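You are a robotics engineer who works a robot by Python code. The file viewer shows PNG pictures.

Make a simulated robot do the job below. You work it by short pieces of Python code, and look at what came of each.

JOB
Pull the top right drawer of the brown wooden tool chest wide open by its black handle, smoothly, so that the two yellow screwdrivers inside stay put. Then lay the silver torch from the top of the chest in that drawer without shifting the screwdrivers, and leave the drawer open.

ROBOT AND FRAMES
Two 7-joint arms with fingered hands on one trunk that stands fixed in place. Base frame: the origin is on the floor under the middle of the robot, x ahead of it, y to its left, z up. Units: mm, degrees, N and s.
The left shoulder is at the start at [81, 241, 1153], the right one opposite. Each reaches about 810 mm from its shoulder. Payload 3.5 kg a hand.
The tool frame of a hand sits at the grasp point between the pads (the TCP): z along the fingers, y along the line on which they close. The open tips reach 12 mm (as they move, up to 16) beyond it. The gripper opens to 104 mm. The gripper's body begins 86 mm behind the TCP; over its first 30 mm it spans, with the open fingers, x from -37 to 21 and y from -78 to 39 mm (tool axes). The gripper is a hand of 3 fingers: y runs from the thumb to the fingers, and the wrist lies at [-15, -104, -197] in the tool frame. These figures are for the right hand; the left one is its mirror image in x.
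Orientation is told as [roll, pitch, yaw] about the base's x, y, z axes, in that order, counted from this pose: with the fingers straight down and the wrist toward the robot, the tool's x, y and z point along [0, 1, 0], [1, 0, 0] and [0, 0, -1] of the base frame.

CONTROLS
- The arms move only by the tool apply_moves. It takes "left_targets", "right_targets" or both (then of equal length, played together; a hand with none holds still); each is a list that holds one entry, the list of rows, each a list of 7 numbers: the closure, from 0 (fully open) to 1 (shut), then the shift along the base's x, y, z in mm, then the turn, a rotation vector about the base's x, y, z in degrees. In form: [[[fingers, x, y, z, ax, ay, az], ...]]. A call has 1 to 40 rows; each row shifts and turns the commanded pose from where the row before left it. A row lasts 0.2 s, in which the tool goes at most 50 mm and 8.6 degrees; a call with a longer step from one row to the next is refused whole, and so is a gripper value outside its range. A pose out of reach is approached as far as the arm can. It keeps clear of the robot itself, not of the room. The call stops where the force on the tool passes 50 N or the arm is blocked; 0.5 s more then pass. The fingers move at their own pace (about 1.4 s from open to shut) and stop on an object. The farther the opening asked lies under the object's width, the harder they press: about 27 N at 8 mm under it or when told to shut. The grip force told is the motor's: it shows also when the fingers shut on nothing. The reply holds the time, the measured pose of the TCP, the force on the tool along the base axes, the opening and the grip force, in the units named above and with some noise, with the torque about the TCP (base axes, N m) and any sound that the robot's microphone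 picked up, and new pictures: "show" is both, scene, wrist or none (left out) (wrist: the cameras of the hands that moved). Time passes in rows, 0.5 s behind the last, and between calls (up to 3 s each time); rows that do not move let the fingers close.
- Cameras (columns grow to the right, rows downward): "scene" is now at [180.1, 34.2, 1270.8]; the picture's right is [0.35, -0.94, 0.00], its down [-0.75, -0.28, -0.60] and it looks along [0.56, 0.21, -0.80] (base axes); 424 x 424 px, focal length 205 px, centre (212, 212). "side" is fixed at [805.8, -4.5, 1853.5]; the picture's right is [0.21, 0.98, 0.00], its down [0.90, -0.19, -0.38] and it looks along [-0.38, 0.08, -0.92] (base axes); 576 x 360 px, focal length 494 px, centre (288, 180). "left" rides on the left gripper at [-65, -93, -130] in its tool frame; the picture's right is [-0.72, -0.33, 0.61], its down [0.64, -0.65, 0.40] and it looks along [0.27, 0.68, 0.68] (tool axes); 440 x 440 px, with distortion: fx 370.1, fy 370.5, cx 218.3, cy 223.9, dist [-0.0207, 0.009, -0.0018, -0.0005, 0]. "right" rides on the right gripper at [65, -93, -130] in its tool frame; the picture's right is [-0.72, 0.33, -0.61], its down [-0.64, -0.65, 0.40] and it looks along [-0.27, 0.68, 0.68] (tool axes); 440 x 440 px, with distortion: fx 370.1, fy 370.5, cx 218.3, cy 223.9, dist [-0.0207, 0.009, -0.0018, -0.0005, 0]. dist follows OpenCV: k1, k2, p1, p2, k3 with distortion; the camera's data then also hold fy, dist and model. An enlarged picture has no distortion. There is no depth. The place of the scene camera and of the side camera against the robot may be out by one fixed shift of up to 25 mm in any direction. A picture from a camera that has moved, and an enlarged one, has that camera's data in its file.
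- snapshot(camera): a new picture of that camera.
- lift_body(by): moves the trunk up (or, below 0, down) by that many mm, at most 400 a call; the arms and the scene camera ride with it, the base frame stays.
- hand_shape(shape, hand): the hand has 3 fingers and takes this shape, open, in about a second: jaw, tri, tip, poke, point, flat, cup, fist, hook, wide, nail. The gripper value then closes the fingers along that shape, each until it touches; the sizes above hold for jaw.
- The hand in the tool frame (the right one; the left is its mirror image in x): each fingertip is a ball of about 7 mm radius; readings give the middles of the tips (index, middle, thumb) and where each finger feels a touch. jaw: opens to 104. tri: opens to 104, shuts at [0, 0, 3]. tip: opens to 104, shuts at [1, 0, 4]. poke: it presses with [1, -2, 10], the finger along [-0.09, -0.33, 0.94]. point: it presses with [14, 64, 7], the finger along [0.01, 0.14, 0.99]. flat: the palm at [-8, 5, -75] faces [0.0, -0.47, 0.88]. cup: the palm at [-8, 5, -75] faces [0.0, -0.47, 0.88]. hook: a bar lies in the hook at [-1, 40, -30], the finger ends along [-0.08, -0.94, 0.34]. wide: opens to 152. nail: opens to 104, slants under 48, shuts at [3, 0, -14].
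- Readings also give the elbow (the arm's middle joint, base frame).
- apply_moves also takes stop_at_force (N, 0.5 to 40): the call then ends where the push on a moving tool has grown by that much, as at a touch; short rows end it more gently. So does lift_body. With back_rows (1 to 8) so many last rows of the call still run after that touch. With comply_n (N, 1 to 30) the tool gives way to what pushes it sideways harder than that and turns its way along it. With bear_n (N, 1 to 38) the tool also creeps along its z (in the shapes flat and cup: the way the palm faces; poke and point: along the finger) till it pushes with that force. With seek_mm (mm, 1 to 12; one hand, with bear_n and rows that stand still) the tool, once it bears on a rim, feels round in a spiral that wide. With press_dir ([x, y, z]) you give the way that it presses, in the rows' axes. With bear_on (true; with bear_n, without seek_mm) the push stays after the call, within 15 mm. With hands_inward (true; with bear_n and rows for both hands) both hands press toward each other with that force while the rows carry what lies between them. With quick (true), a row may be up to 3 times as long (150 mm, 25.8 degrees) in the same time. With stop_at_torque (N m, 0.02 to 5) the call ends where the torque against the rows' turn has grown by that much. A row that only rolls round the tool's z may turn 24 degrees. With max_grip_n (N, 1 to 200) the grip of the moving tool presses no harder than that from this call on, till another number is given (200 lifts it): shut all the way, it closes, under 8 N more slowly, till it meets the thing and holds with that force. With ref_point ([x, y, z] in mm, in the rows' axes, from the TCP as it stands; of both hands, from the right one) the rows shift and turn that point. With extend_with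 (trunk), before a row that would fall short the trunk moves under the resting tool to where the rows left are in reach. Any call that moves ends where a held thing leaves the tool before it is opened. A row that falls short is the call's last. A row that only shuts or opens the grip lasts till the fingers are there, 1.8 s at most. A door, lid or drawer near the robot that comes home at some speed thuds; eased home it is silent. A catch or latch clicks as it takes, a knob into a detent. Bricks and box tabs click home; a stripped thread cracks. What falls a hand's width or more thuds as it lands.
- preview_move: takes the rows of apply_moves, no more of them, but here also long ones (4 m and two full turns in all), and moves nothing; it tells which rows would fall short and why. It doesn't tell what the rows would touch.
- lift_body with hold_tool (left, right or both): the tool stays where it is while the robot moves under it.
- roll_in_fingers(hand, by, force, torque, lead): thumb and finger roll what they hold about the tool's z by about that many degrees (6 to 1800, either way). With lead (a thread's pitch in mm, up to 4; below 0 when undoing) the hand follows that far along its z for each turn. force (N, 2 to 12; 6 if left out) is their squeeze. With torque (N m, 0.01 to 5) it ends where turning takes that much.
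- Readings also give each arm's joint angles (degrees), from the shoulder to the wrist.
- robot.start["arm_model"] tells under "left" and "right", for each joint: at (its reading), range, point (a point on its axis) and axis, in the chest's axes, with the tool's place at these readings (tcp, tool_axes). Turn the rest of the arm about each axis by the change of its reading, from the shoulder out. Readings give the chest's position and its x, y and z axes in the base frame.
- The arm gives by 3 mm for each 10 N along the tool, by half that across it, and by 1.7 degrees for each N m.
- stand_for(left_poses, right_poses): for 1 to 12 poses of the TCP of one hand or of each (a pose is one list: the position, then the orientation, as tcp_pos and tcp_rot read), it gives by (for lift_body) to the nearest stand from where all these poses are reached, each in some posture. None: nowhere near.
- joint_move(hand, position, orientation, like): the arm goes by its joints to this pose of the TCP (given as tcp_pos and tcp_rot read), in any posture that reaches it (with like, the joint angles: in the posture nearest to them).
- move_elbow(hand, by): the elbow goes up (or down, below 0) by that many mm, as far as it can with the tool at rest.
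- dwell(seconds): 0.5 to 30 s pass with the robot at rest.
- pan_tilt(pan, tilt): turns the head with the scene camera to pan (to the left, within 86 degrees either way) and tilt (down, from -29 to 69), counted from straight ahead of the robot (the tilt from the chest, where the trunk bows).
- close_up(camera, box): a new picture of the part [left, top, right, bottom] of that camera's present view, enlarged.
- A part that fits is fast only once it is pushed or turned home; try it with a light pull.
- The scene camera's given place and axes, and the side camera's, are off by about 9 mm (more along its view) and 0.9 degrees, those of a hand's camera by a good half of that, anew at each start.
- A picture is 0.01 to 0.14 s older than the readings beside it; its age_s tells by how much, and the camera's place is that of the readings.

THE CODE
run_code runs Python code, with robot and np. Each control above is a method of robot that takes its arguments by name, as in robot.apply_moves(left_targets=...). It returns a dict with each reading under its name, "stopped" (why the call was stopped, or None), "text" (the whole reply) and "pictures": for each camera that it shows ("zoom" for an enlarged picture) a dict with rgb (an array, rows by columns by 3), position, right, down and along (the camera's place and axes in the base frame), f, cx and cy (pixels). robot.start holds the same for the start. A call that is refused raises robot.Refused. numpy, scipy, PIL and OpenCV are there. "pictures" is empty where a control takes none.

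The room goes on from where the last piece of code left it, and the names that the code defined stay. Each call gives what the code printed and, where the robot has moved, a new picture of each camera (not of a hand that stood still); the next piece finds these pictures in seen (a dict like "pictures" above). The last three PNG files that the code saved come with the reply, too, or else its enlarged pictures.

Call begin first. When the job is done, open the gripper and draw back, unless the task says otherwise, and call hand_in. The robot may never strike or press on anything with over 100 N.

Request:
begin()

```text
The code runs in /workdir/runs/start0.
clock: 0.0
left_tcp_pos: [494.2, 280.1, 1191.3]
left_tcp_rot: [0.0, 0.0, 0.1]
left_force: [0.0, 0.1, 0.0]
left_wrist_torque: [0.02, 0.01, -0.02]
left_gripper_width: 103.6
left_finger_force: 0.1
left_shape: jaw
left_fingertips: [[-5.4, 58.2, 3.1], [11.3, 58.8, 4.5], [0.0, -58.7, 2.3]]
left_joint angles: [101.1, 48.4, -41.0, 106.9, 72.3, -115.2, 44.5]
left_elbow: [293.2, 455.4, 1176.9]
right_tcp_pos: [530.1, -153.9, 1128.4]
right_tcp_rot: [0.0, 0.0, 0.0]
right_force: [-0.3, -0.4, -0.1]
right_wrist_torque: [-0.01, 0.02, 0.0]
right_gripper_width: 103.6
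right_finger_force: 0.0
right_shape: jaw
right_fingertips: [[5.7, 58.1, 2.8], [-10.8, 58.7, 3.7], [0.0, -58.8, 1.9]]
right_joint angles: [115.3, 39.0, -75.6, 106.6, -105.8, 95.1, -115.3]
right_elbow: [320.7, -410.0, 1227.6]
trunk travel left (down, up): [-250.0, 504.0]
chest position: [61.6, -1.1, 1156.7]
chest axes: [[0.9853, 0.0002, -0.1709], [-0.0002, 1.0, 0.0], [0.1709, 0.0, 0.9853]]
head pan, tilt: [20.6, 53.0]
at 0 s; pictures: scene, right, left, side
```

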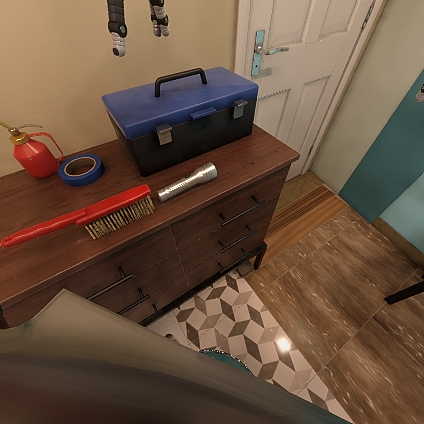

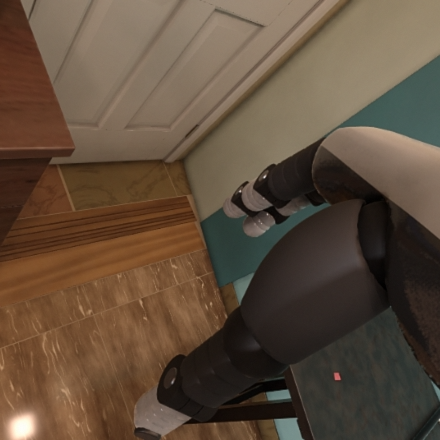

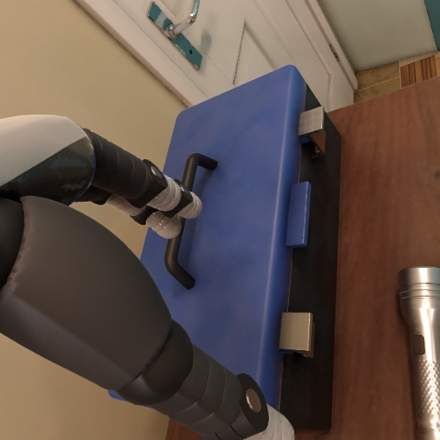

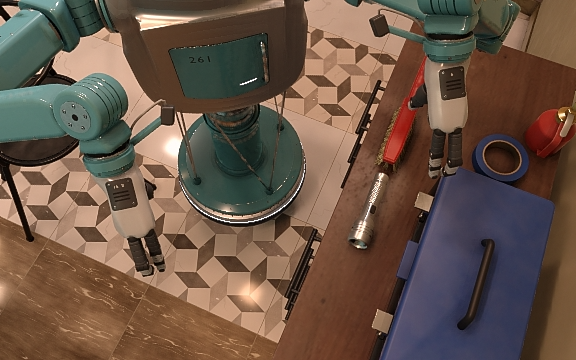

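```python
import numpy as np, cv2, json
from PIL import Image
print(robot.start.keys())
for k,v in robot.start['pictures'].items():
    print(k,{a:(np.round(b,4).tolist() if a!='rgb' and not isinstance(b,str) else '') for a,b in v.items()})
print(robot.start['arm_model'])
a=robot.close_up(camera='scene',box=[140,130,310,300])
b=robot.close_up(camera='side',box=[250,150,450,350])
print(a['text'])
Image.fromarray(a['pictures']['zoom']['rgb']).save('a.png')
Image.fromarray(b['pictures']['zoom']['rgb']).save('b.png')
for r in (a,b):
    print({k:(np.round(x,4).tolist() if k!='rgb' and not isinstance(x,str) else '') for k,x in r['pictures']['zoom'].items()}, r['pictures']['zoom']['rgb'].shape)
```

```text
dict_keys(['stopped', 'text', 'clock', 'left_tcp_pos', 'left_tcp_rot', 'left_force', 'left_wrist_torque', 'left_gripper_width', 'left_finger_force', 'left_shape', 'left_fingertips', 'left_joint angles', 'left_elbow', 'right_tcp_pos', 'right_tcp_rot', 'right_force', 'right_wrist_torque', 'right_gripper_width', 'right_finger_force', 'right_shape', 'right_fingertips', 'right_joint angles', 'right_elbow', 'trunk travel left (down, up)', 'chest position', 'chest axes', 'head pan, tilt', 'pictures', 'arm_model'])
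scene {'position': [180.1, 34.2, 1270.8], 'right': [0.3524, -0.9359, 0.0], 'down': [-0.7472, -0.2813, -0.6022], 'along': [0.5636, 0.2122, -0.7984], 'f': 205.1, 'cx': 212.0, 'cy': 212.0, 'age_s': 0.078, 'rgb': ''}
right {'position': [437.6, -89.5, 1258.8], 'right': [0.3261, -0.7201, 0.6124], 'down': [-0.6529, -0.6401, -0.405], 'along': [0.6837, -0.2678, -0.6789], 'f': 370.1, 'cx': 218.3, 'cy': 223.9, 'fy': 370.5, 'dist': [-0.0207, 0.009, -0.0018, -0.0005, 0.0], 'model': '', 'age_s': 0.102, 'rgb': ''}
left {'position': [401.4, 215.1, 1320.9], 'right': [-0.3247, -0.7193, -0.6141], 'down': [-0.654, 0.6398, -0.4036], 'along': [0.6832, 0.2706, -0.6782], 'f': 370.1, 'cx': 218.3, 'cy': 223.9, 'fy': 370.5, 'dist': [-0.0207, 0.009, -0.0018, -0.0005, 0.0], 'model': '', 'age_s': 0.102, 'rgb': ''}
side {'position': [805.8, -4.5, 1853.5], 'right': [0.2064, 0.9785, 0.0], 'down': [0.9036, -0.1906, -0.3835], 'along': [-0.3753, 0.0792, -0.9235], 'f': 494.5, 'cx': 288.0, 'cy': 180.0, 'age_s': 0.075, 'rgb': ''}
{'left': {'at': [101.14, 48.44, -41.0, 106.89, 72.26, -115.17, 44.49], 'range': [[-66.0, 170.0], [-23.0, 147.0], [-147.0, 147.0], [2.0, 144.0], [-164.0, 164.0], [-115.0, 115.0], [-172.0, 172.0]], 'point': [[20.0, 173.5, 0.0], [20.0, 240.5, 0.0], [78.9, 308.2, 11.6], [226.0, 453.7, 62.6], [258.5, 414.1, 141.0], [283.5, 294.1, 285.3], [323.6, 294.2, 247.7]], 'axis': [[0.0, -1.0, 0.0], [-0.1931, 0.0, 0.9812], [-0.651, -0.7482, -0.1281], [0.6807, -0.5007, -0.5347], [-0.1323, 0.6339, -0.762], [-0.4789, -0.714, -0.5108], [-0.7292, -0.0005, 0.6843]], 'slides': [False, False, False, False, False, False, False], 'tcp': [420.1, 279.1, 108.8], 'tool_axes': [[-0.0009, 1.0, -0.0003], [0.9853, 0.001, 0.1706], [0.1706, -0.0001, -0.9853]]}, 'right': {'at': [115.32, 39.05, -75.63, 106.58, -105.78, 95.07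, -115.26], 'range': [[-66.0, 170.0], [-23.0, 147.0], [-147.0, 147.0], [2.0, 144.0], [-164.0, 164.0], [-115.0, 115.0], [-172.0, 172.0]], 'point': [[20.0, -173.5, 0.0], [20.0, -240.5, 0.0], [83.5, -297.5, 30.0], [244.5, -408.9, 114.1], [287.7, -339.8, 160.2], [330.6, -169.3, 230.3], [370.7, -169.3, 192.7]], 'axis': [[0.0, -1.0, 0.0], [0.4277, 0.0, -0.9039], [0.702, -0.63, 0.3321], [-0.5556, -0.1927, 0.8088], [0.2268, 0.9008, 0.3704], [-0.6187, 0.4269, -0.6595], [0.7292, -0.0002, -0.6843]], 'slides': [False, False, False, False, False, False, False], 'tcp': [467.2, -154.3, 53.8], 'tool_axes': [[0.0003, 1.0, 0.0], [0.9853, -0.0003, 0.1706], [0.1706, 0.0, -0.9853]]}}
2.49 times; it has an f, cx and cy of its own
{'position': [180.1, 34.2, 1270.8], 'right': [0.3524, -0.9359, 0.0], 'down': [-0.7472, -0.2813, -0.6022], 'along': [0.5636, 0.2122, -0.7984], 'f': 511.5, 'cx': 179.6, 'cy': 204.5, 'age_s': 0.078, 'rgb': ''} (424, 424, 3)
{'position': [805.8, -4.5, 1853.5], 'right': [0.2064, 0.9785, 0.0], 'down': [0.9036, -0.1906, -0.3835], 'along': [-0.3753, 0.0792, -0.9235], 'f': 890.2, 'cx': 176.4, 'cy': 54.0, 'age_s': 0.075, 'rgb': ''} (360, 576, 3)
at 0 s; pictures: a.png, b.png
```

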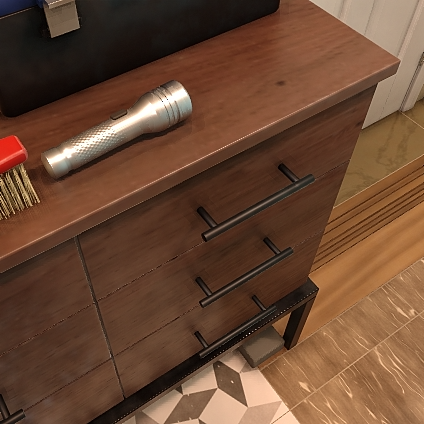

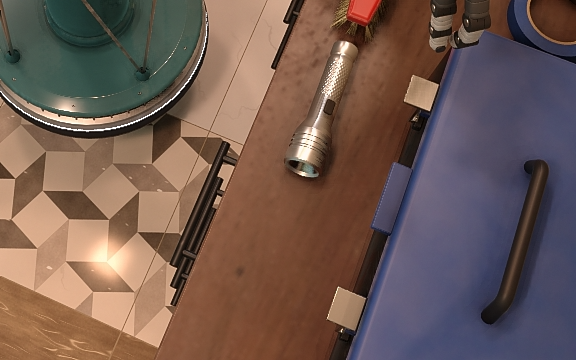

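```python
from scipy.spatial.transform import Rotation as Rot
np.set_printoptions(precision=1,suppress=True,linewidth=160)
def ray(c,u,v):
    if 'dist' in c and c['dist'] is not None:
        K=np.array([[c['f'],0,c['cx']],[0,c.get('fy',c['f']),c['cy']],[0,0,1]])
        x,y=cv2.undistortPoints(np.array([[[u,v]]],float),K,np.array(c['dist'],float))[0,0]
    else:
        x=(u-c['cx'])/c['f']; y=(v-c['cy'])/c['f']
    d=np.array(c['along'])+x*np.array(c['right'])+y*np.array(c['down'])
    return np.array(c['position'],float),d/np.linalg.norm(d)
def tri(*obs):
    A=np.zeros((3,3));b=np.zeros(3);rs=[ray(*o) for o in obs]
    for p,d in rs:
        M=np.eye(3)-np.outer(d,d);A+=M;b+=M@p
    X=np.linalg.solve(A,b)
    return X,[round(float(np.linalg.norm(np.cross(X-p,d))),1) for p,d in rs]
def onz(c,u,v,z):
    p,d=ray(c,u,v);return p+d*(z-p[2])/d[2]
def proj(c,X):
    X=np.array(X,float)-np.array(c['position'])
    x,y,z=X@np.array(c['right']),X@np.array(c['down']),X@np.array(c['along'])
    if 'dist' in c and c['dist'] is not None:
        K=np.array([[c['f'],0,c['cx']],[0,c.get('fy',c['f']),c['cy']],[0,0,1]])
        return cv2.projectPoints(np.array([[x,y,z]]),np.zeros(3),np.zeros(3),K,np.array(c['dist'],float))[0][0,0]
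    return np.array([c['cx']+c['f']*x/z,c['cy']+c['f']*y/z])
A=a['pictures']['zoom'];B=b['pictures']['zoom']
print('handle near end',tri((A,204,237),(B,224,143)))
print('handle far end',tri((A,312,178),(B,173,266)))
print('torch tail',tri((A,48,165),(B,346,44)))
print('torch head',tri((A,183,98),(B,302,167)))
print('torch switch',tri((A,119,114),(B,329,107)))
print('knot',tri((A,281,84),(B,240,271)))
S=robot.start['pictures']
for n,(c,box) in enumerate([('scene',[185,180,285,280]),('side',[270,210,370,330])]):
    r=robot.close_up(camera=c,box=box); globals()['Z%d'%n]=r['pictures']['zoom']
    Image.fromarray(r['pictures']['zoom']['rgb']).resize((r['pictures']['zoom']['rgb'].shape[1]*2,r['pictures']['zoom']['rgb'].shape[0]*2),Image.LANCZOS).save('z%d.png'%n)
```

```text
handle near end (array([497.7, 122.7, 772.1]), [0.7, 0.7])
handle far end (array([633.8,  25.9, 769. ]), [1.8, 1.8])
torch tail (array([445.4, 273.3, 894.8]), [1.5, 1.5])
torch head (array([579. , 182.8, 899. ]), [2.3, 2.3])
torch switch (array([520.9, 229.4, 910.4]), [0.9, 0.9])
knot (array([670.6,  92.5, 873.1]), [2.0, 2.0])
at 0 s; pictures: z0.png, z1.png
```

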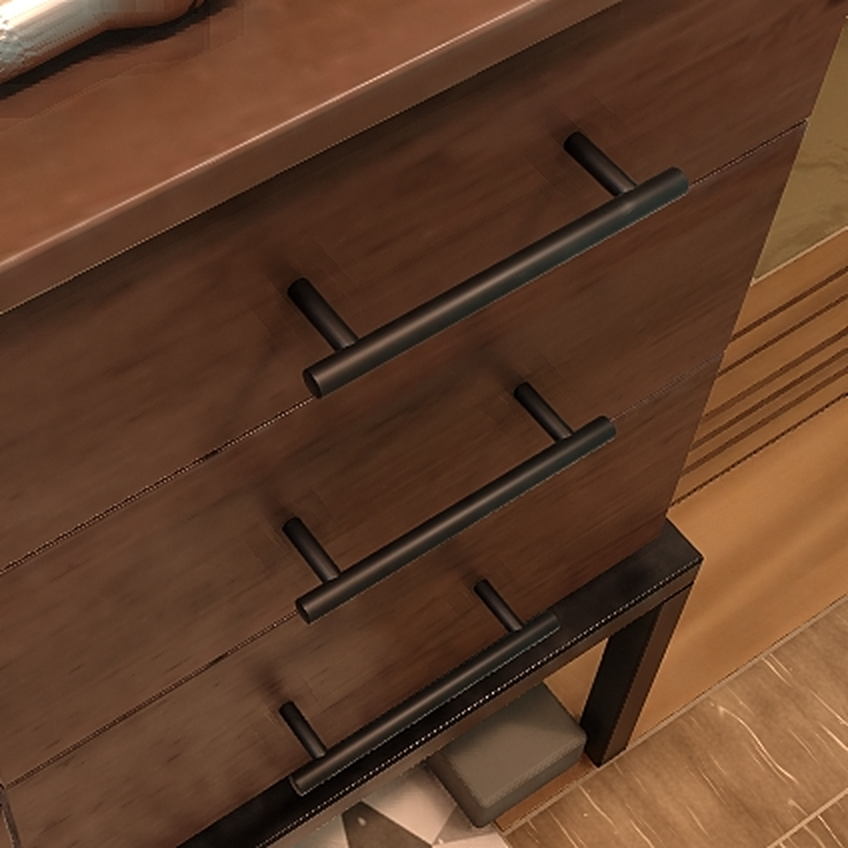

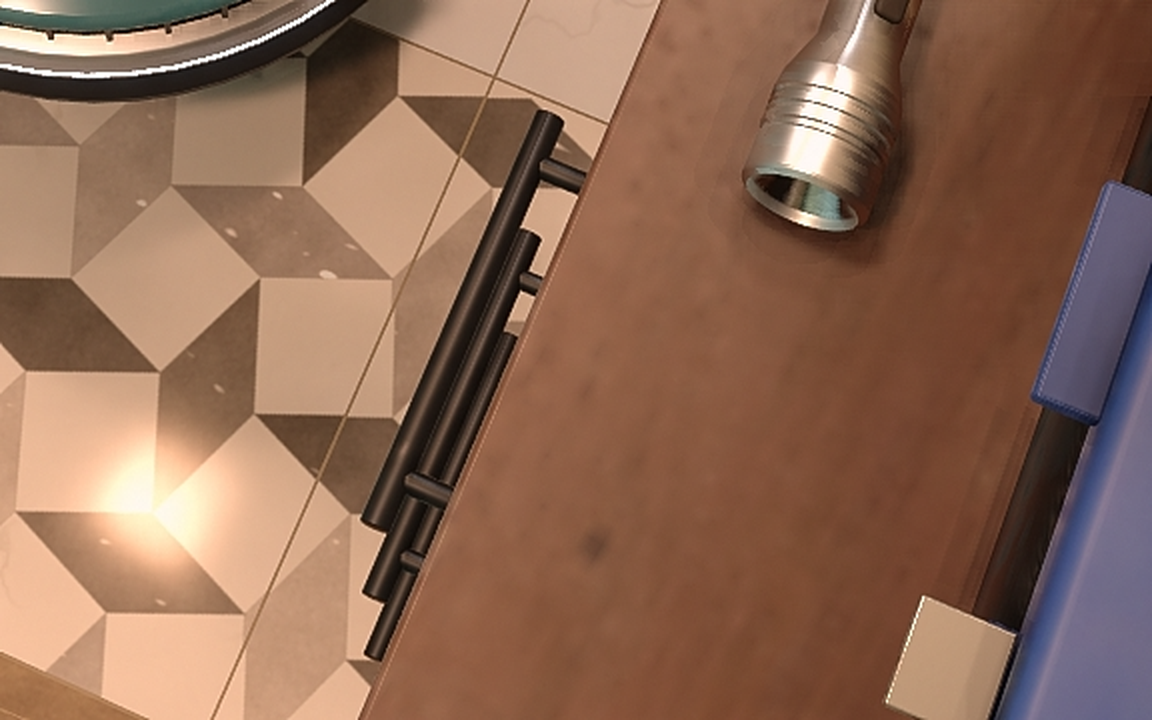

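```python
h1=tri((Z0,313/2,384/2),(Z1,550/2,114/2)); h2=tri((Z0,682/2,180/2),(Z1,373/2,524/2))
print(h1,h2)
print('post1',tri((Z0,349/2,353/2),(Z1,535/2,166/2)),'post2',tri((Z0,632/2,203/2),(Z1,397/2,480/2)))
print('second handle',tri((Z0,304/2,612/2),(Z1,531/2,233/2)),tri((Z0,610/2,427/2),(Z1,373/2,596/2)))
print('third handle',tri((Z0,297/2,787/2),(Z1,510/2,336/2)),tri((Z0,555/2,622/2),(Z1,373/2,657/2)))
zt=875
for nm,c,u,v in [('sc edge',A,0,257),('sc corner',A,399,62),('sc edge',A,200,159),('side edge',Z1,660/2,0),('side edge',Z1,361/2,719/2),('side edge',S['side'],424,0+10),('sc edge',S['scene'],0,301),('back',S['scene'],0,177),('tb',A,0,116),('tb',A,279,10)]:
    print(nm,onz(c,u,v,zt))
r=robot.pan_tilt(pan=0,tilt=60)
Image.fromarray(r['pictures']['scene']['rgb']).resize((848,848),Image.LANCZOS).save('a.png')
P0=r['pictures']['scene']
r=robot.pan_tilt(pan=-45,tilt=50)
Image.fromarray(r['pictures']['scene']['rgb']).resize((848,848),Image.LANCZOS).save('b.png')
P1=r['pictures']['scene']
r=robot.pan_tilt(pan=8,tilt=52)
```

```text
(array([497.4, 123.9, 771.7]), [1.0, 1.0]) (array([633.2,  25.6, 770.9]), [2.3, 2.3])
post1 (array([515.3, 115.4, 769.5]), [0.3, 0.3]) post2 (array([619. ,  39.1, 766.9]), [0.7, 0.7])
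second handle (array([498.2, 122.8, 597. ]), [2.8, 2.8]) (array([634.1,  23.5, 597. ]), [3.6, 3.6])
third handle (array([498.1, 120.4, 398. ]), [3.8, 3.8]) (array([634.6,  20.8, 398.9]), [5.5, 5.5])
sc edge [347.2 269.8 875. ]
sc corner [759.3 -35.4 875. ]
sc edge [522.4 140.4 875. ]
side edge [494.4 159.5 875. ]
side edge [708.7   8.6 875. ]
side edge [ 28.1 507.  875. ]
sc edge [133.5 429.2 875. ]
back [366.1 732.7 875. ]
tb [504.6 370.3 875. ]
tb [817.  129.6 875. ]
at 4 s; pictures: scene, side, a.png, b.png
```

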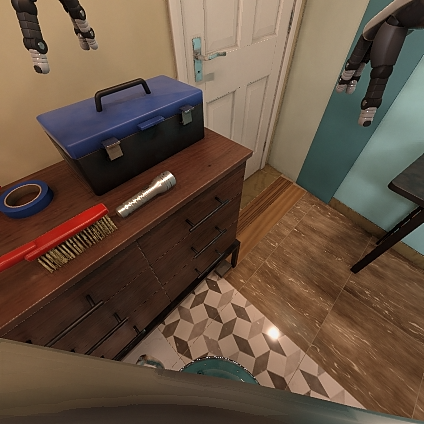

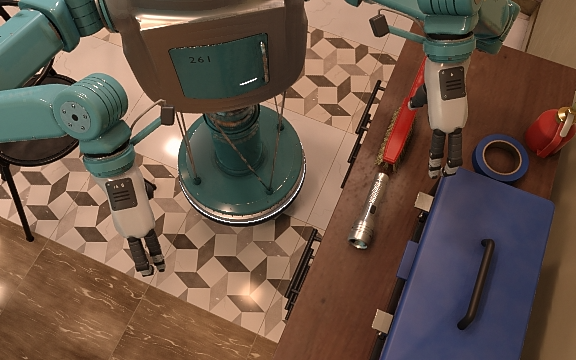

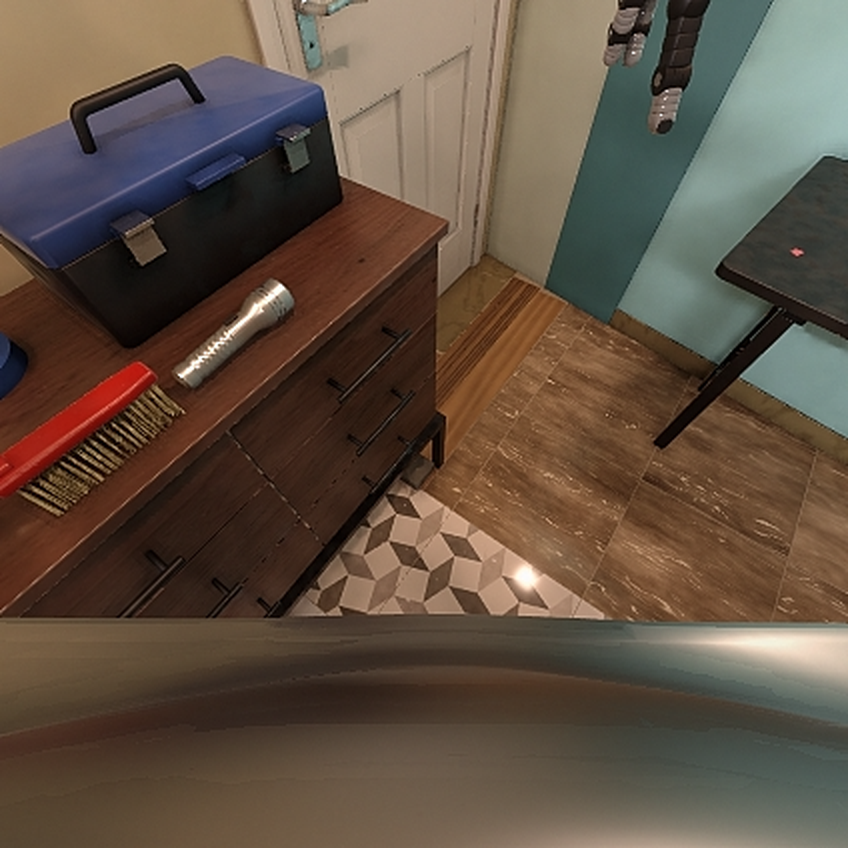

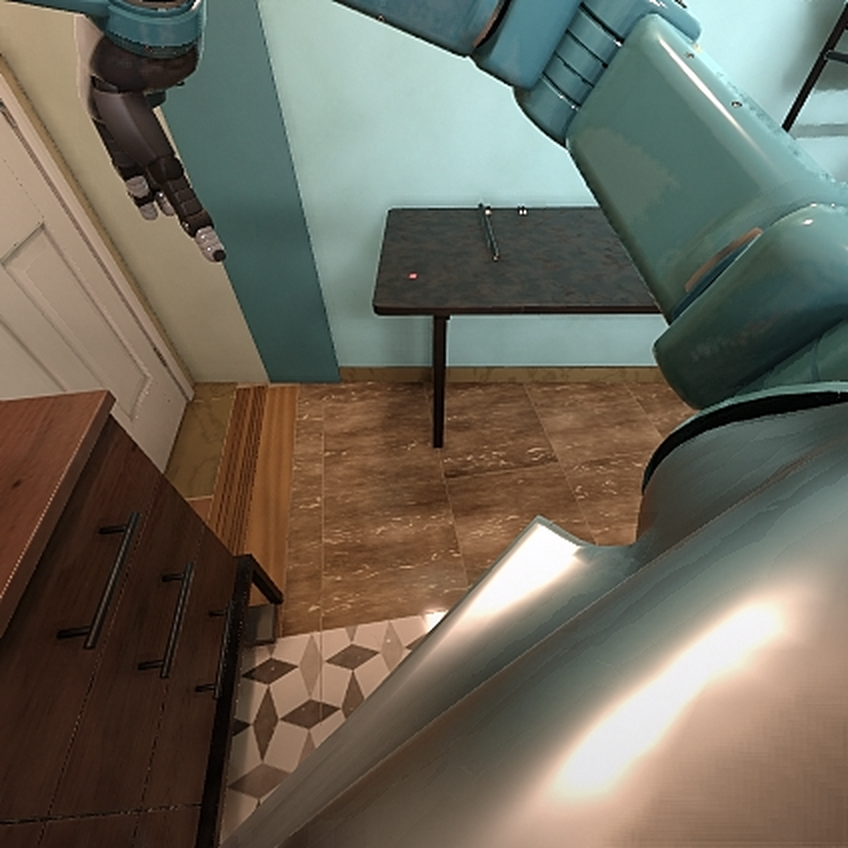

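```python
R0=np.array([[0,1,0],[1,0,0],[0,0,-1.]]).T
def RM(rpy): return Rot.from_euler('xyz',rpy,degrees=True).as_matrix()@R0
def RPY(R): return Rot.from_matrix(R@R0.T).as_euler('xyz',degrees=True)
last=r
def upd(x):
    global last; last=x; return x
def pose(h): return np.array(last[h+'_tcp_pos'],float),RM(last[h+'_tcp_rot'])
def rep(h='right',x=None):
    x=x or last
    print('t',x['clock'],'stop',x['stopped'],'| pos',x[h+'_tcp_pos'],'rot',x[h+'_tcp_rot'],'F',x[h+'_force'],'T',x[h+'_wrist_torque'],'w',x[h+'_gripper_width'],'ff',x[h+'_finger_force'],'J',x[h+'_joint angles'],'elb',x[h+'_elbow'])
def mkrows(p0,Ra,p1,Rb,g,step=25,astep=6,smooth=True,n=None):
    d=np.array(p1,float)-p0; rv=Rot.from_matrix(Rb@Ra.T).as_rotvec(degrees=True)
    k=1.5 if smooth else 1
    if n is None: n=max(1,int(np.ceil(k*max(np.linalg.norm(d)/step,np.linalg.norm(rv)/astep))))
    t=np.linspace(0,1,n+1); s=np.diff(3*t**2-2*t**3 if smooth else t)
    return [[float(g)]+list(map(float,d*w))+list(map(float,rv*w)) for w in s]
def run(h,rows,**kw):
    for i in range(0,len(rows),40):
        x=upd(robot.apply_moves(**{h+'_targets':[rows[i:i+40]]},**kw))
        if x['stopped']: break
    rep(h); return x
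def goto(h,p,rpy,g,step=25,astep=6,smooth=True,n=None,**kw):
    p0,Ra=pose(h); Rb=Ra if rpy is None else RM(rpy)
    return run(h,mkrows(p0,Ra,p,Rb,g,step,astep,smooth,n),**kw)
def prev(h,wps):
    p0,Ra=pose(h); rows=[]
    for p,rpy in wps:
        Rb=RM(rpy); rows+=mkrows(p0,Ra,p,Rb,0,smooth=False,n=1); p0=np.array(p,float);Ra=Rb
    x=robot.preview_move(**{h+'_targets':[rows]}); print(x['text']); return x
ang=np.radians(-36.2); U=np.array([np.cos(ang),np.sin(ang),0]); N=np.array([-np.sin(ang),np.cos(ang),0]); Zv=np.array([0,0,1.])
def W(u,n,z): return u*U+n*N+z*Zv
def C(p): p=np.array(p); return np.array([p@U,p@N,p[2]])
H=(h1[0]+h2[0])/2; print(C(H))
print(last['text'])
for pit in (-50,-60,-70,-80):
    o=[0,pit,53.8]
    print('pitch',pit)
    prev('right',[(H-150*N+Zv*150,o),(H-100*N+Zv*30,o),(H,o),(H-150*N,o),(H-300*N,o),(H-380*N,o)])
```

```text
[412.  394.2 771.3]
clock: 4.4
left_tcp_pos: [494.2, 280.0, 1191.3]
left_tcp_rot: [0.0, 0.0, 0.1]
left_force: [-0.3, -0.1, -0.3]
left_wrist_torque: [0.01, 0.01, 0.0]
left_gripper_width: 103.6
left_finger_force: 0.1
left_shape: jaw
left_fingertips: [[-5.4, 58.2, 3.1], [11.3, 58.8, 4.5], [0.0, -58.7, 2.3]]
left_joint angles: [101.1, 48.4, -41.0, 106.9, 72.3, -115.2, 44.5]
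left_elbow: [293.2, 455.4, 1176.9]
right_tcp_pos: [530.1, -153.9, 1128.4]
right_tcp_rot: [0.0, 0.0, 0.0]
right_force: [-0.2, 0.3, -0.5]
right_wrist_torque: [0.0, -0.01, -0.01]
right_gripper_width: 103.6
right_finger_force: 0.2
right_shape: jaw
right_fingertips: [[5.7, 58.1, 2.8], [-10.8, 58.7, 3.7], [0.0, -58.8, 1.9]]
right_joint angles: [115.3, 39.0, -75.6, 106.6, -105.8, 95.1, -115.3]
right_elbow: [320.7, -410.0, 1227.6]
trunk travel left (down, up): [-250.0, 504.0]
chest position: [61.6, -1.1, 1156.7]
chest axes: [[0.9853, 0.0, -0.1709], [0.0, 1.0, 0.0], [0.1709, 0.0, 0.9853]]
head pan, tilt: [8.0, 52.0]
pitch -50
every row is in reach
right fingertips at the last pose, as now bent (base frame): [[360.0, -197.0, 815.0], [375.0, -206.0, 815.0], [320.0, -262.0, 726.0]]
pitch -60
every row is in reach
right fingertips at the last pose, as now bent (base frame): [[356.0, -203.0, 821.0], [370.0, -212.0, 821.0], [325.0, -255.0, 720.0]]
pitch -70
every row is in reach
right fingertips at the last pose, as now bent (base frame): [[350.0, -210.0, 826.0], [365.0, -219.0, 826.0], [331.0, -247.0, 716.0]]
pitch -80
right hand would fall short: row 3 (row 3: the arm is stretched; short by 17.0 mm and 0.0 degrees; another posture of the arm reaches the last pose; with extend_with the robot looks for a place from which the rows are in reach)
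right fingertips at the last pose, as now bent (base frame): [[345.0, -218.0, 829.0], [359.0, -227.0, 829.0], [337.0, -239.0, 714.0]]
at 4 s; pictures: scene, side
```

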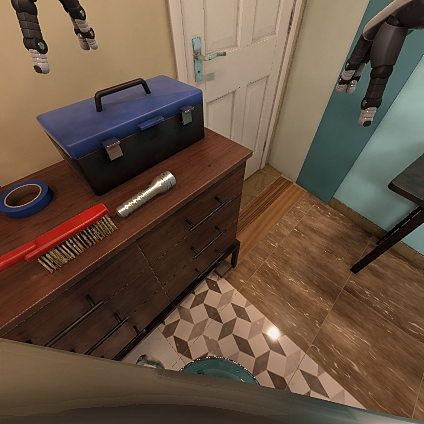

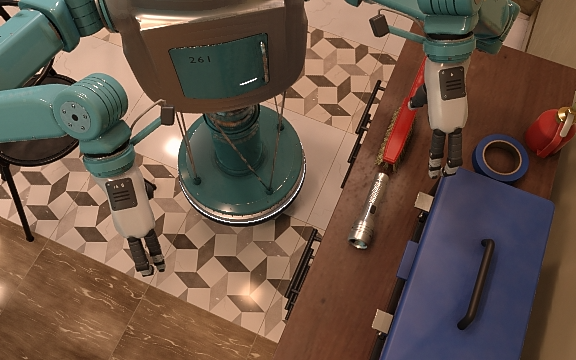

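```python
O=[0,-65,53.8]
goto('right',H-160*N+Zv*130,O,0.4,step=35,astep=7)
x=goto('right',H-110*N+Zv*45,O,0.4,show='both')
Q1=x['pictures']['right']
print(x['right_fingertips'])
for X in (h1[0],h2[0],H): print(proj(Q1,X))
Image.fromarray(Q1['rgb']).resize((880,880),Image.LANCZOS).save('a.png')
```

```text
t 8.6 stop None | pos [471.1, -54.7, 901.9] rot [-0.1, -65.2, 54.0] F [0.2, 0.6, -0.9] T [0.01, 0.02, 0.02] w 62.3 ff 0.1 J [24.0, 44.8, -48.6, 110.5, -157.7, -18.0, -162.3] elb [154.1, -437.3, 937.1]
t 10.3 stop None | pos [499.4, -13.5, 816.8] rot [0.1, -64.7, 53.9] F [0.3, -0.1, 0.3] T [0.01, -0.02, -0.01] w 62.3 ff 0.1 J [29.8, 32.0, -57.7, 87.3, -161.1, -28.8, -163.9] elb [189.2, -379.2, 906.6]
[[5.5, 38.1, 3.9], [-10.9, 37.9, 3.8], [-0.2, -39.6, 3.0]]
[  5.3 262. ]
[200.  399.6]
[111.2 337.2]
at 10 s; pictures: scene, right, side, a.png
```

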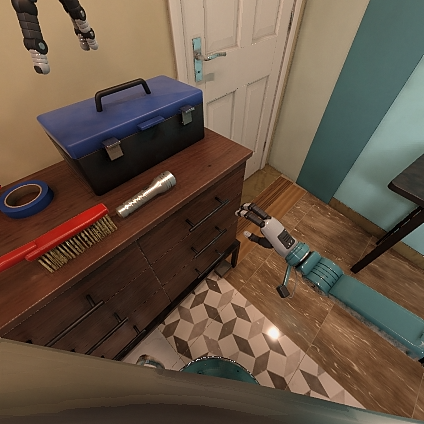

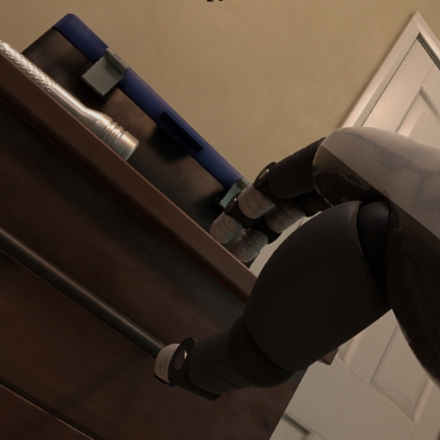

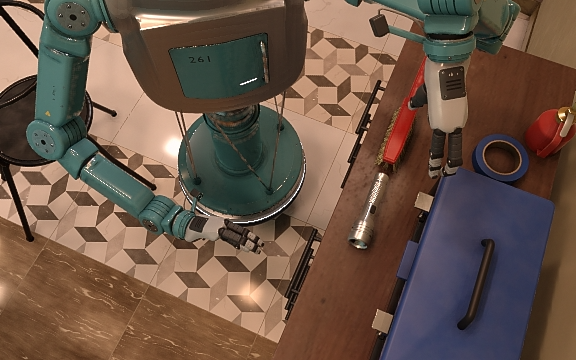

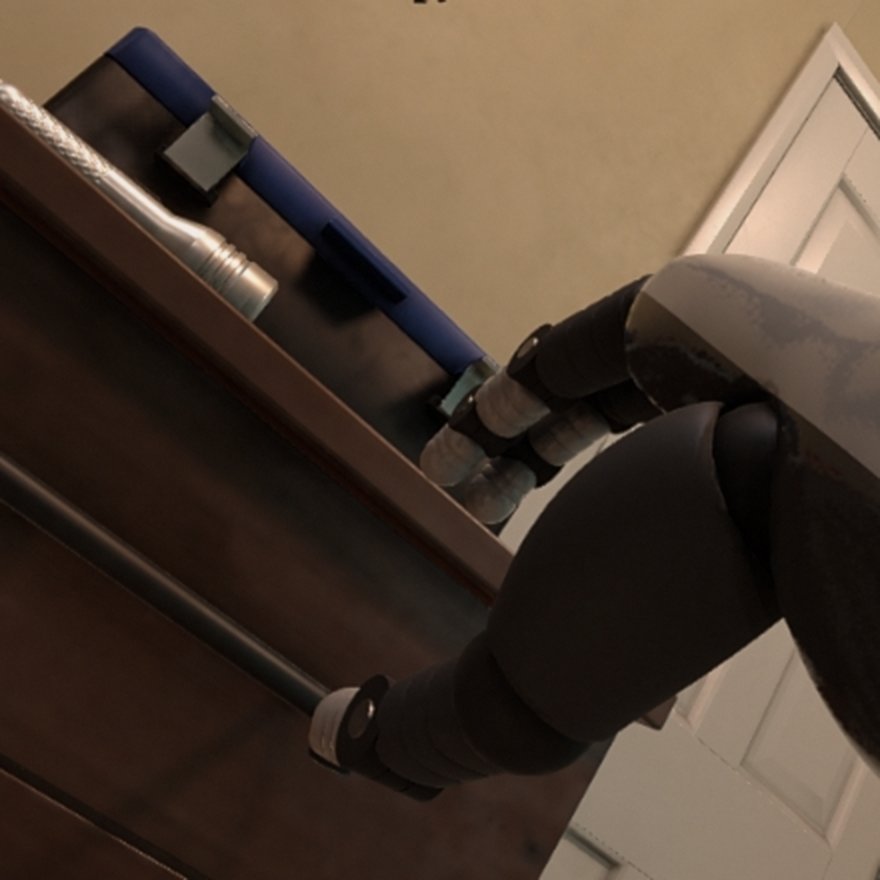

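```python
def tips(h='right'):
    p,R=pose(h); return [p+R@np.array(t) for t in last[h+'_fingertips']]
def zoom(cam,X,half,name,marks=(),scale=2,view=None):
    c=view or seen[cam]; u,v=proj(c,X); hh,ww=c['rgb'].shape[:2]
    hw=half*ww/hh
    u=min(max(u,hw),ww-hw); v=min(max(v,half),hh-half)
    z=robot.close_up(camera=cam,box=[int(u-hw),int(v-half),int(u+hw),int(v+half)])['pictures']['zoom']
    save(z,name,marks,scale); return z
def save(z,name,marks=(),scale=2,gamma=1.0):
    im=cv2.resize(z['rgb'],None,fx=scale,fy=scale,interpolation=cv2.INTER_CUBIC)
    if gamma!=1: im=(255*(im/255.)**gamma).astype(np.uint8)
    for m in marks:
        q=(proj(z,m))*scale; cv2.drawMarker(im,(int(round(q[0])),int(round(q[1]))),(0,255,0),cv2.MARKER_CROSS,10,1)
    Image.fromarray(im).save(name)
T=tips(); p,_=pose('right')
zs=zoom('scene',p,40,'a.png',T); zd=zoom('side',p,35,'b.png',T)
print([proj(zs,t)*2 for t in T],[proj(zd,t)*2 for t in T])
save(Q1,'c.png',T,gamma=0.6)
print([proj(Q1,t)*2 for t in T])
```

```text
[array([364.8, 315.3]), array([408.6, 277.6]), array([456.6, 534.1])] [array([672.8, 335.2]), array([637.8, 406.1]), array([535.2, 387.4])]
[array([445.9, 470.7]), array([489.2, 509.4]), array([343.9, 755.6])]
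at 10 s; pictures: a.png, b.png, c.png
```

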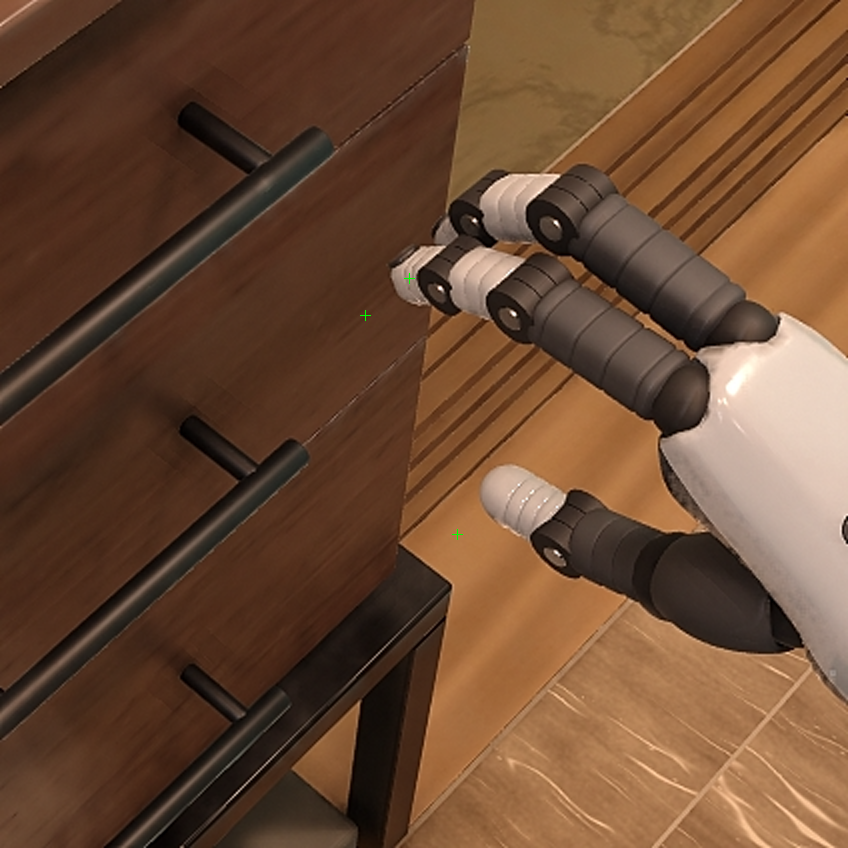

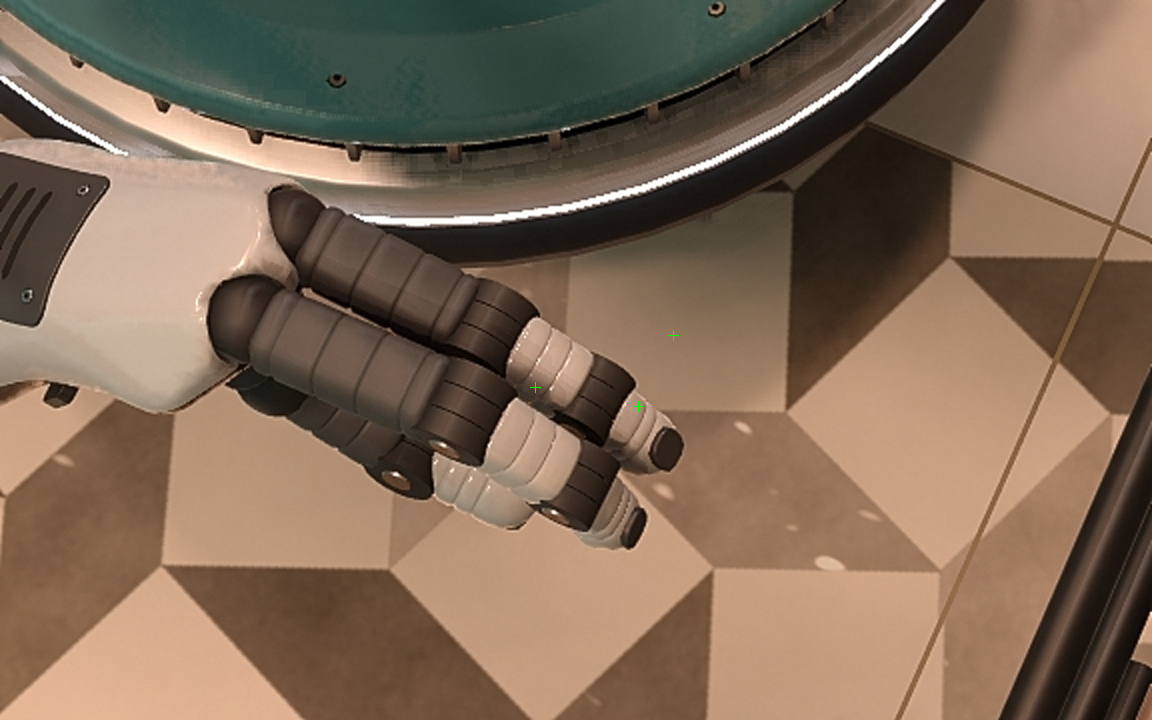

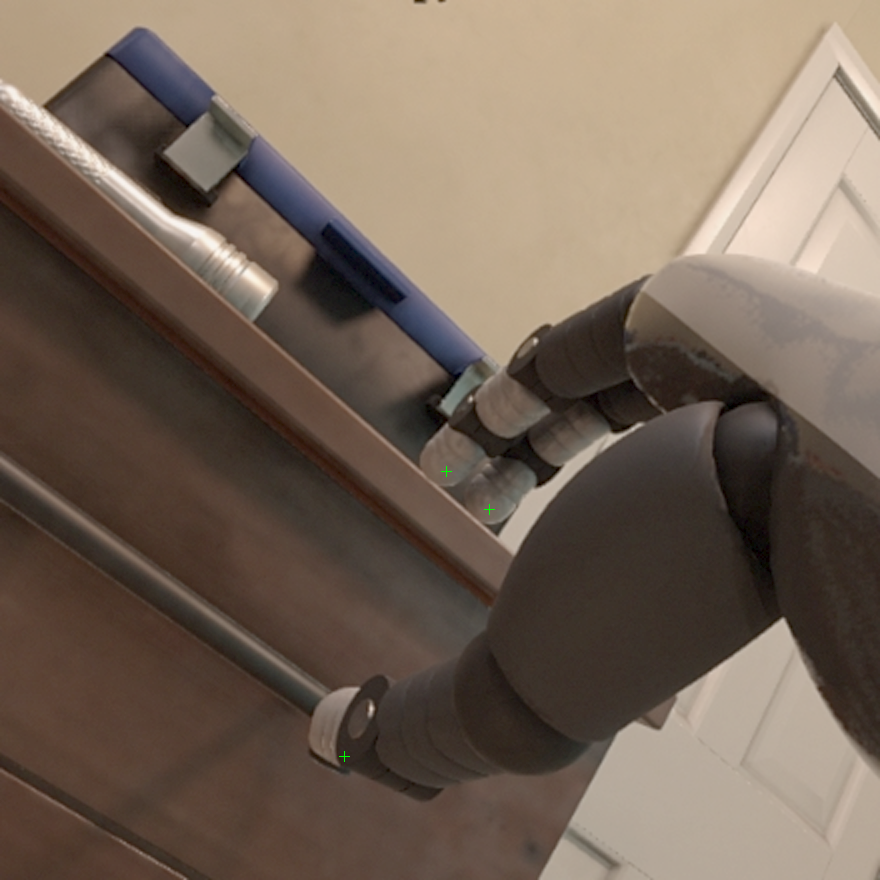

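```python
offs=[]
for t,(a1,a2) in zip(T,[((413,280),(652,447)),((455,240),(614,520)),((505,490),(505,503))]):
    X,e=tri((zs,a1[0]/2,a1[1]/2),(zd,a2[0]/2,a2[1]/2)); offs.append(t-X); print(t-X,C(t-X),e)
off=np.mean(offs,0); print('H corr',C(H+off))
x=goto('right',W(360,250,740),[0,-65,53.8],0.4,show='wrist'); Q2=x['pictures']['right']
save(Q2,'a.png',[h1[0]+off,h2[0]+off,H+off],gamma=0.6)
x=goto('right',W(360,260,830),[0,-50,53.8],0.4,show='wrist'); Q3=x['pictures']['right']
save(Q3,'b.png',[h1[0]+off,h2[0]+off,H+off],gamma=0.6)
r=upd(robot.pan_tilt(pan=-86,tilt=50)); P2=r['pictures']['scene']; save(P2,'c.png')
r=upd(robot.pan_tilt(pan=8,tilt=52))
```

```text
[-19.6   9.9   9. ] [-21.6  -3.6   9. ] [1.4, 1.4]
[-20.1  10.1   8. ] [-22.2  -3.7   8. ] [1.0, 1.0]
[-21.4  12.1   9.1] [-24.4  -2.9   9.1] [0.9, 0.9]
H corr [389.3 390.8 780. ]
t 11.9 stop None | pos [440.7, -10.6, 738.5] rot [0.2, -64.7, 53.3] F [-0.1, 0.1, 0.1] T [0.0, -0.01, 0.02] w 62.3 ff 0.1 J [20.9, 27.6, -58.8, 77.3, -163.6, -40.7, -170.4] elb [147.0, -357.6, 883.3]
t 13.4 stop None | pos [443.6, -2.9, 831.3] rot [0.0, -50.3, 53.6] F [-0.7, 0.6, 0.1] T [-0.05, -0.01, 0.02] w 62.3 ff 0.0 J [21.4, 36.9, -51.9, 111.9, -158.2, 1.5, -170.3] elb [150.0, -404.3, 907.3]
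at 18 s; pictures: scene, right, side, a.png, b.png, c.png
```

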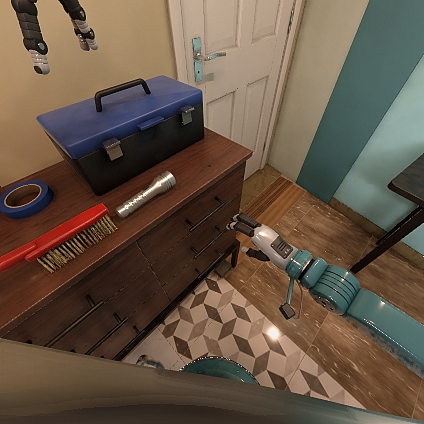

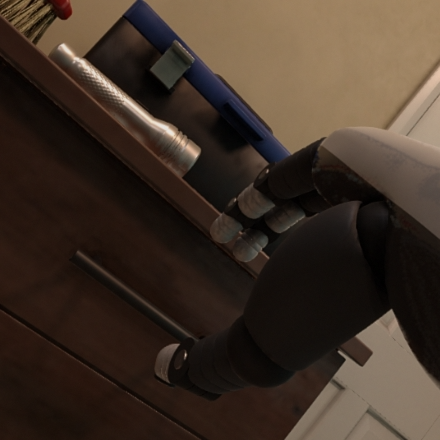

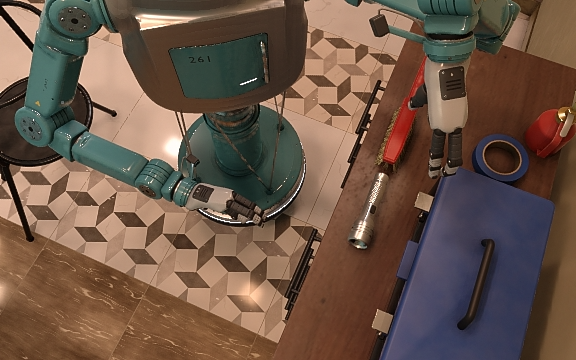

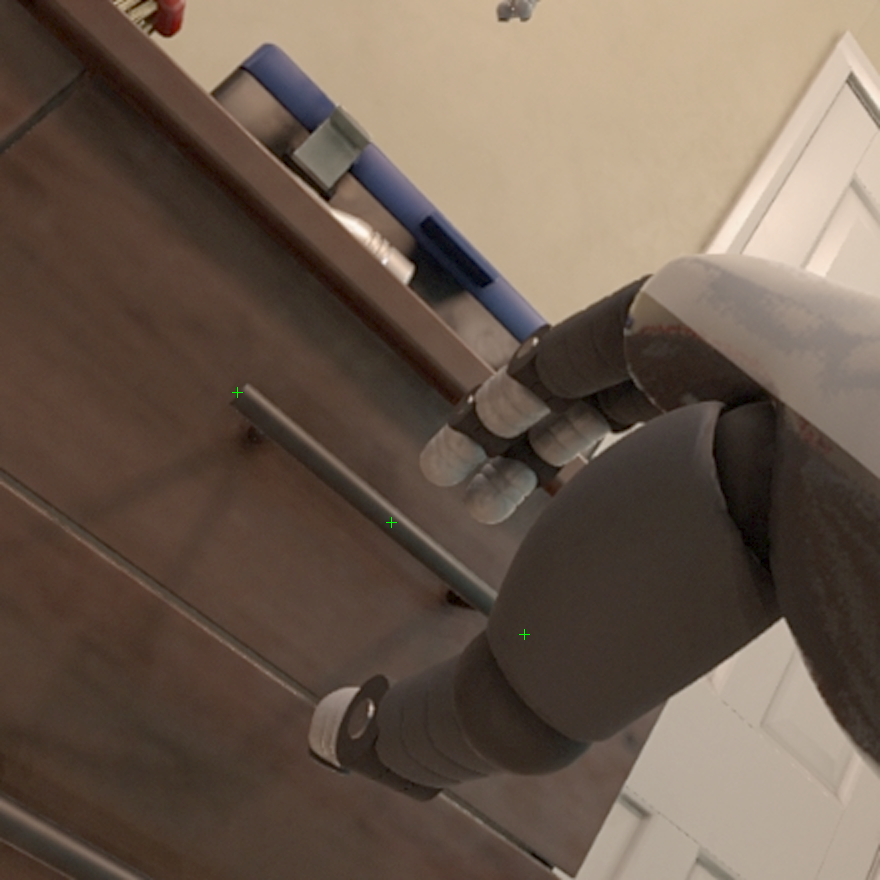

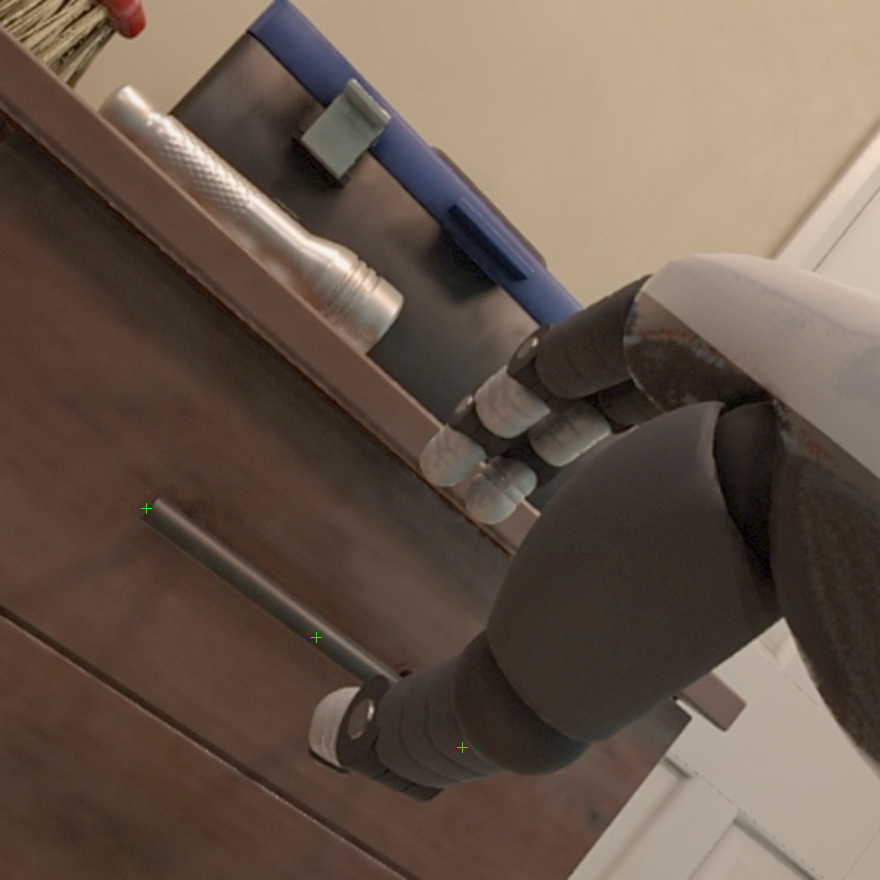

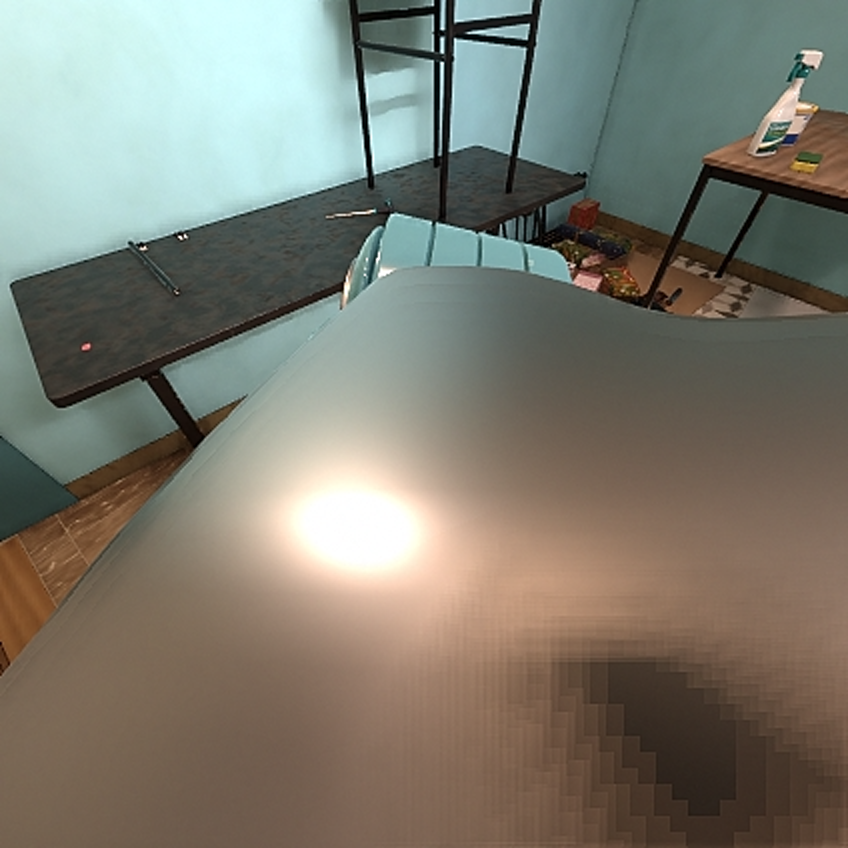

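```python
Hc=H+off
print(C(tri((Q2,239/2,395/2),(Q3,151/2,508/2))[0]),C(h1[0]+off))
z=robot.close_up(camera='side',box=[0,0,200,250])['pictures']['zoom']; save(z,'a.png')
im=S['side']['rgb'][0:260,0:160]; Image.fromarray(cv2.resize(im,None,fx=4,fy=4,interpolation=cv2.INTER_CUBIC)).save('b.png')
for u,v in [(30,239),(153,187),(114,114)]: print(onz(S['side'],u,v,0)+off)
```

```text
[306.9 394.6 780.8] [305.4 390.4 780.4]
[  68.  -862.1    8.7]
[ -50.3 -374.2    8.7]
[-422.6 -503.1    8.7]
at 18 s; pictures: a.png, b.png
```

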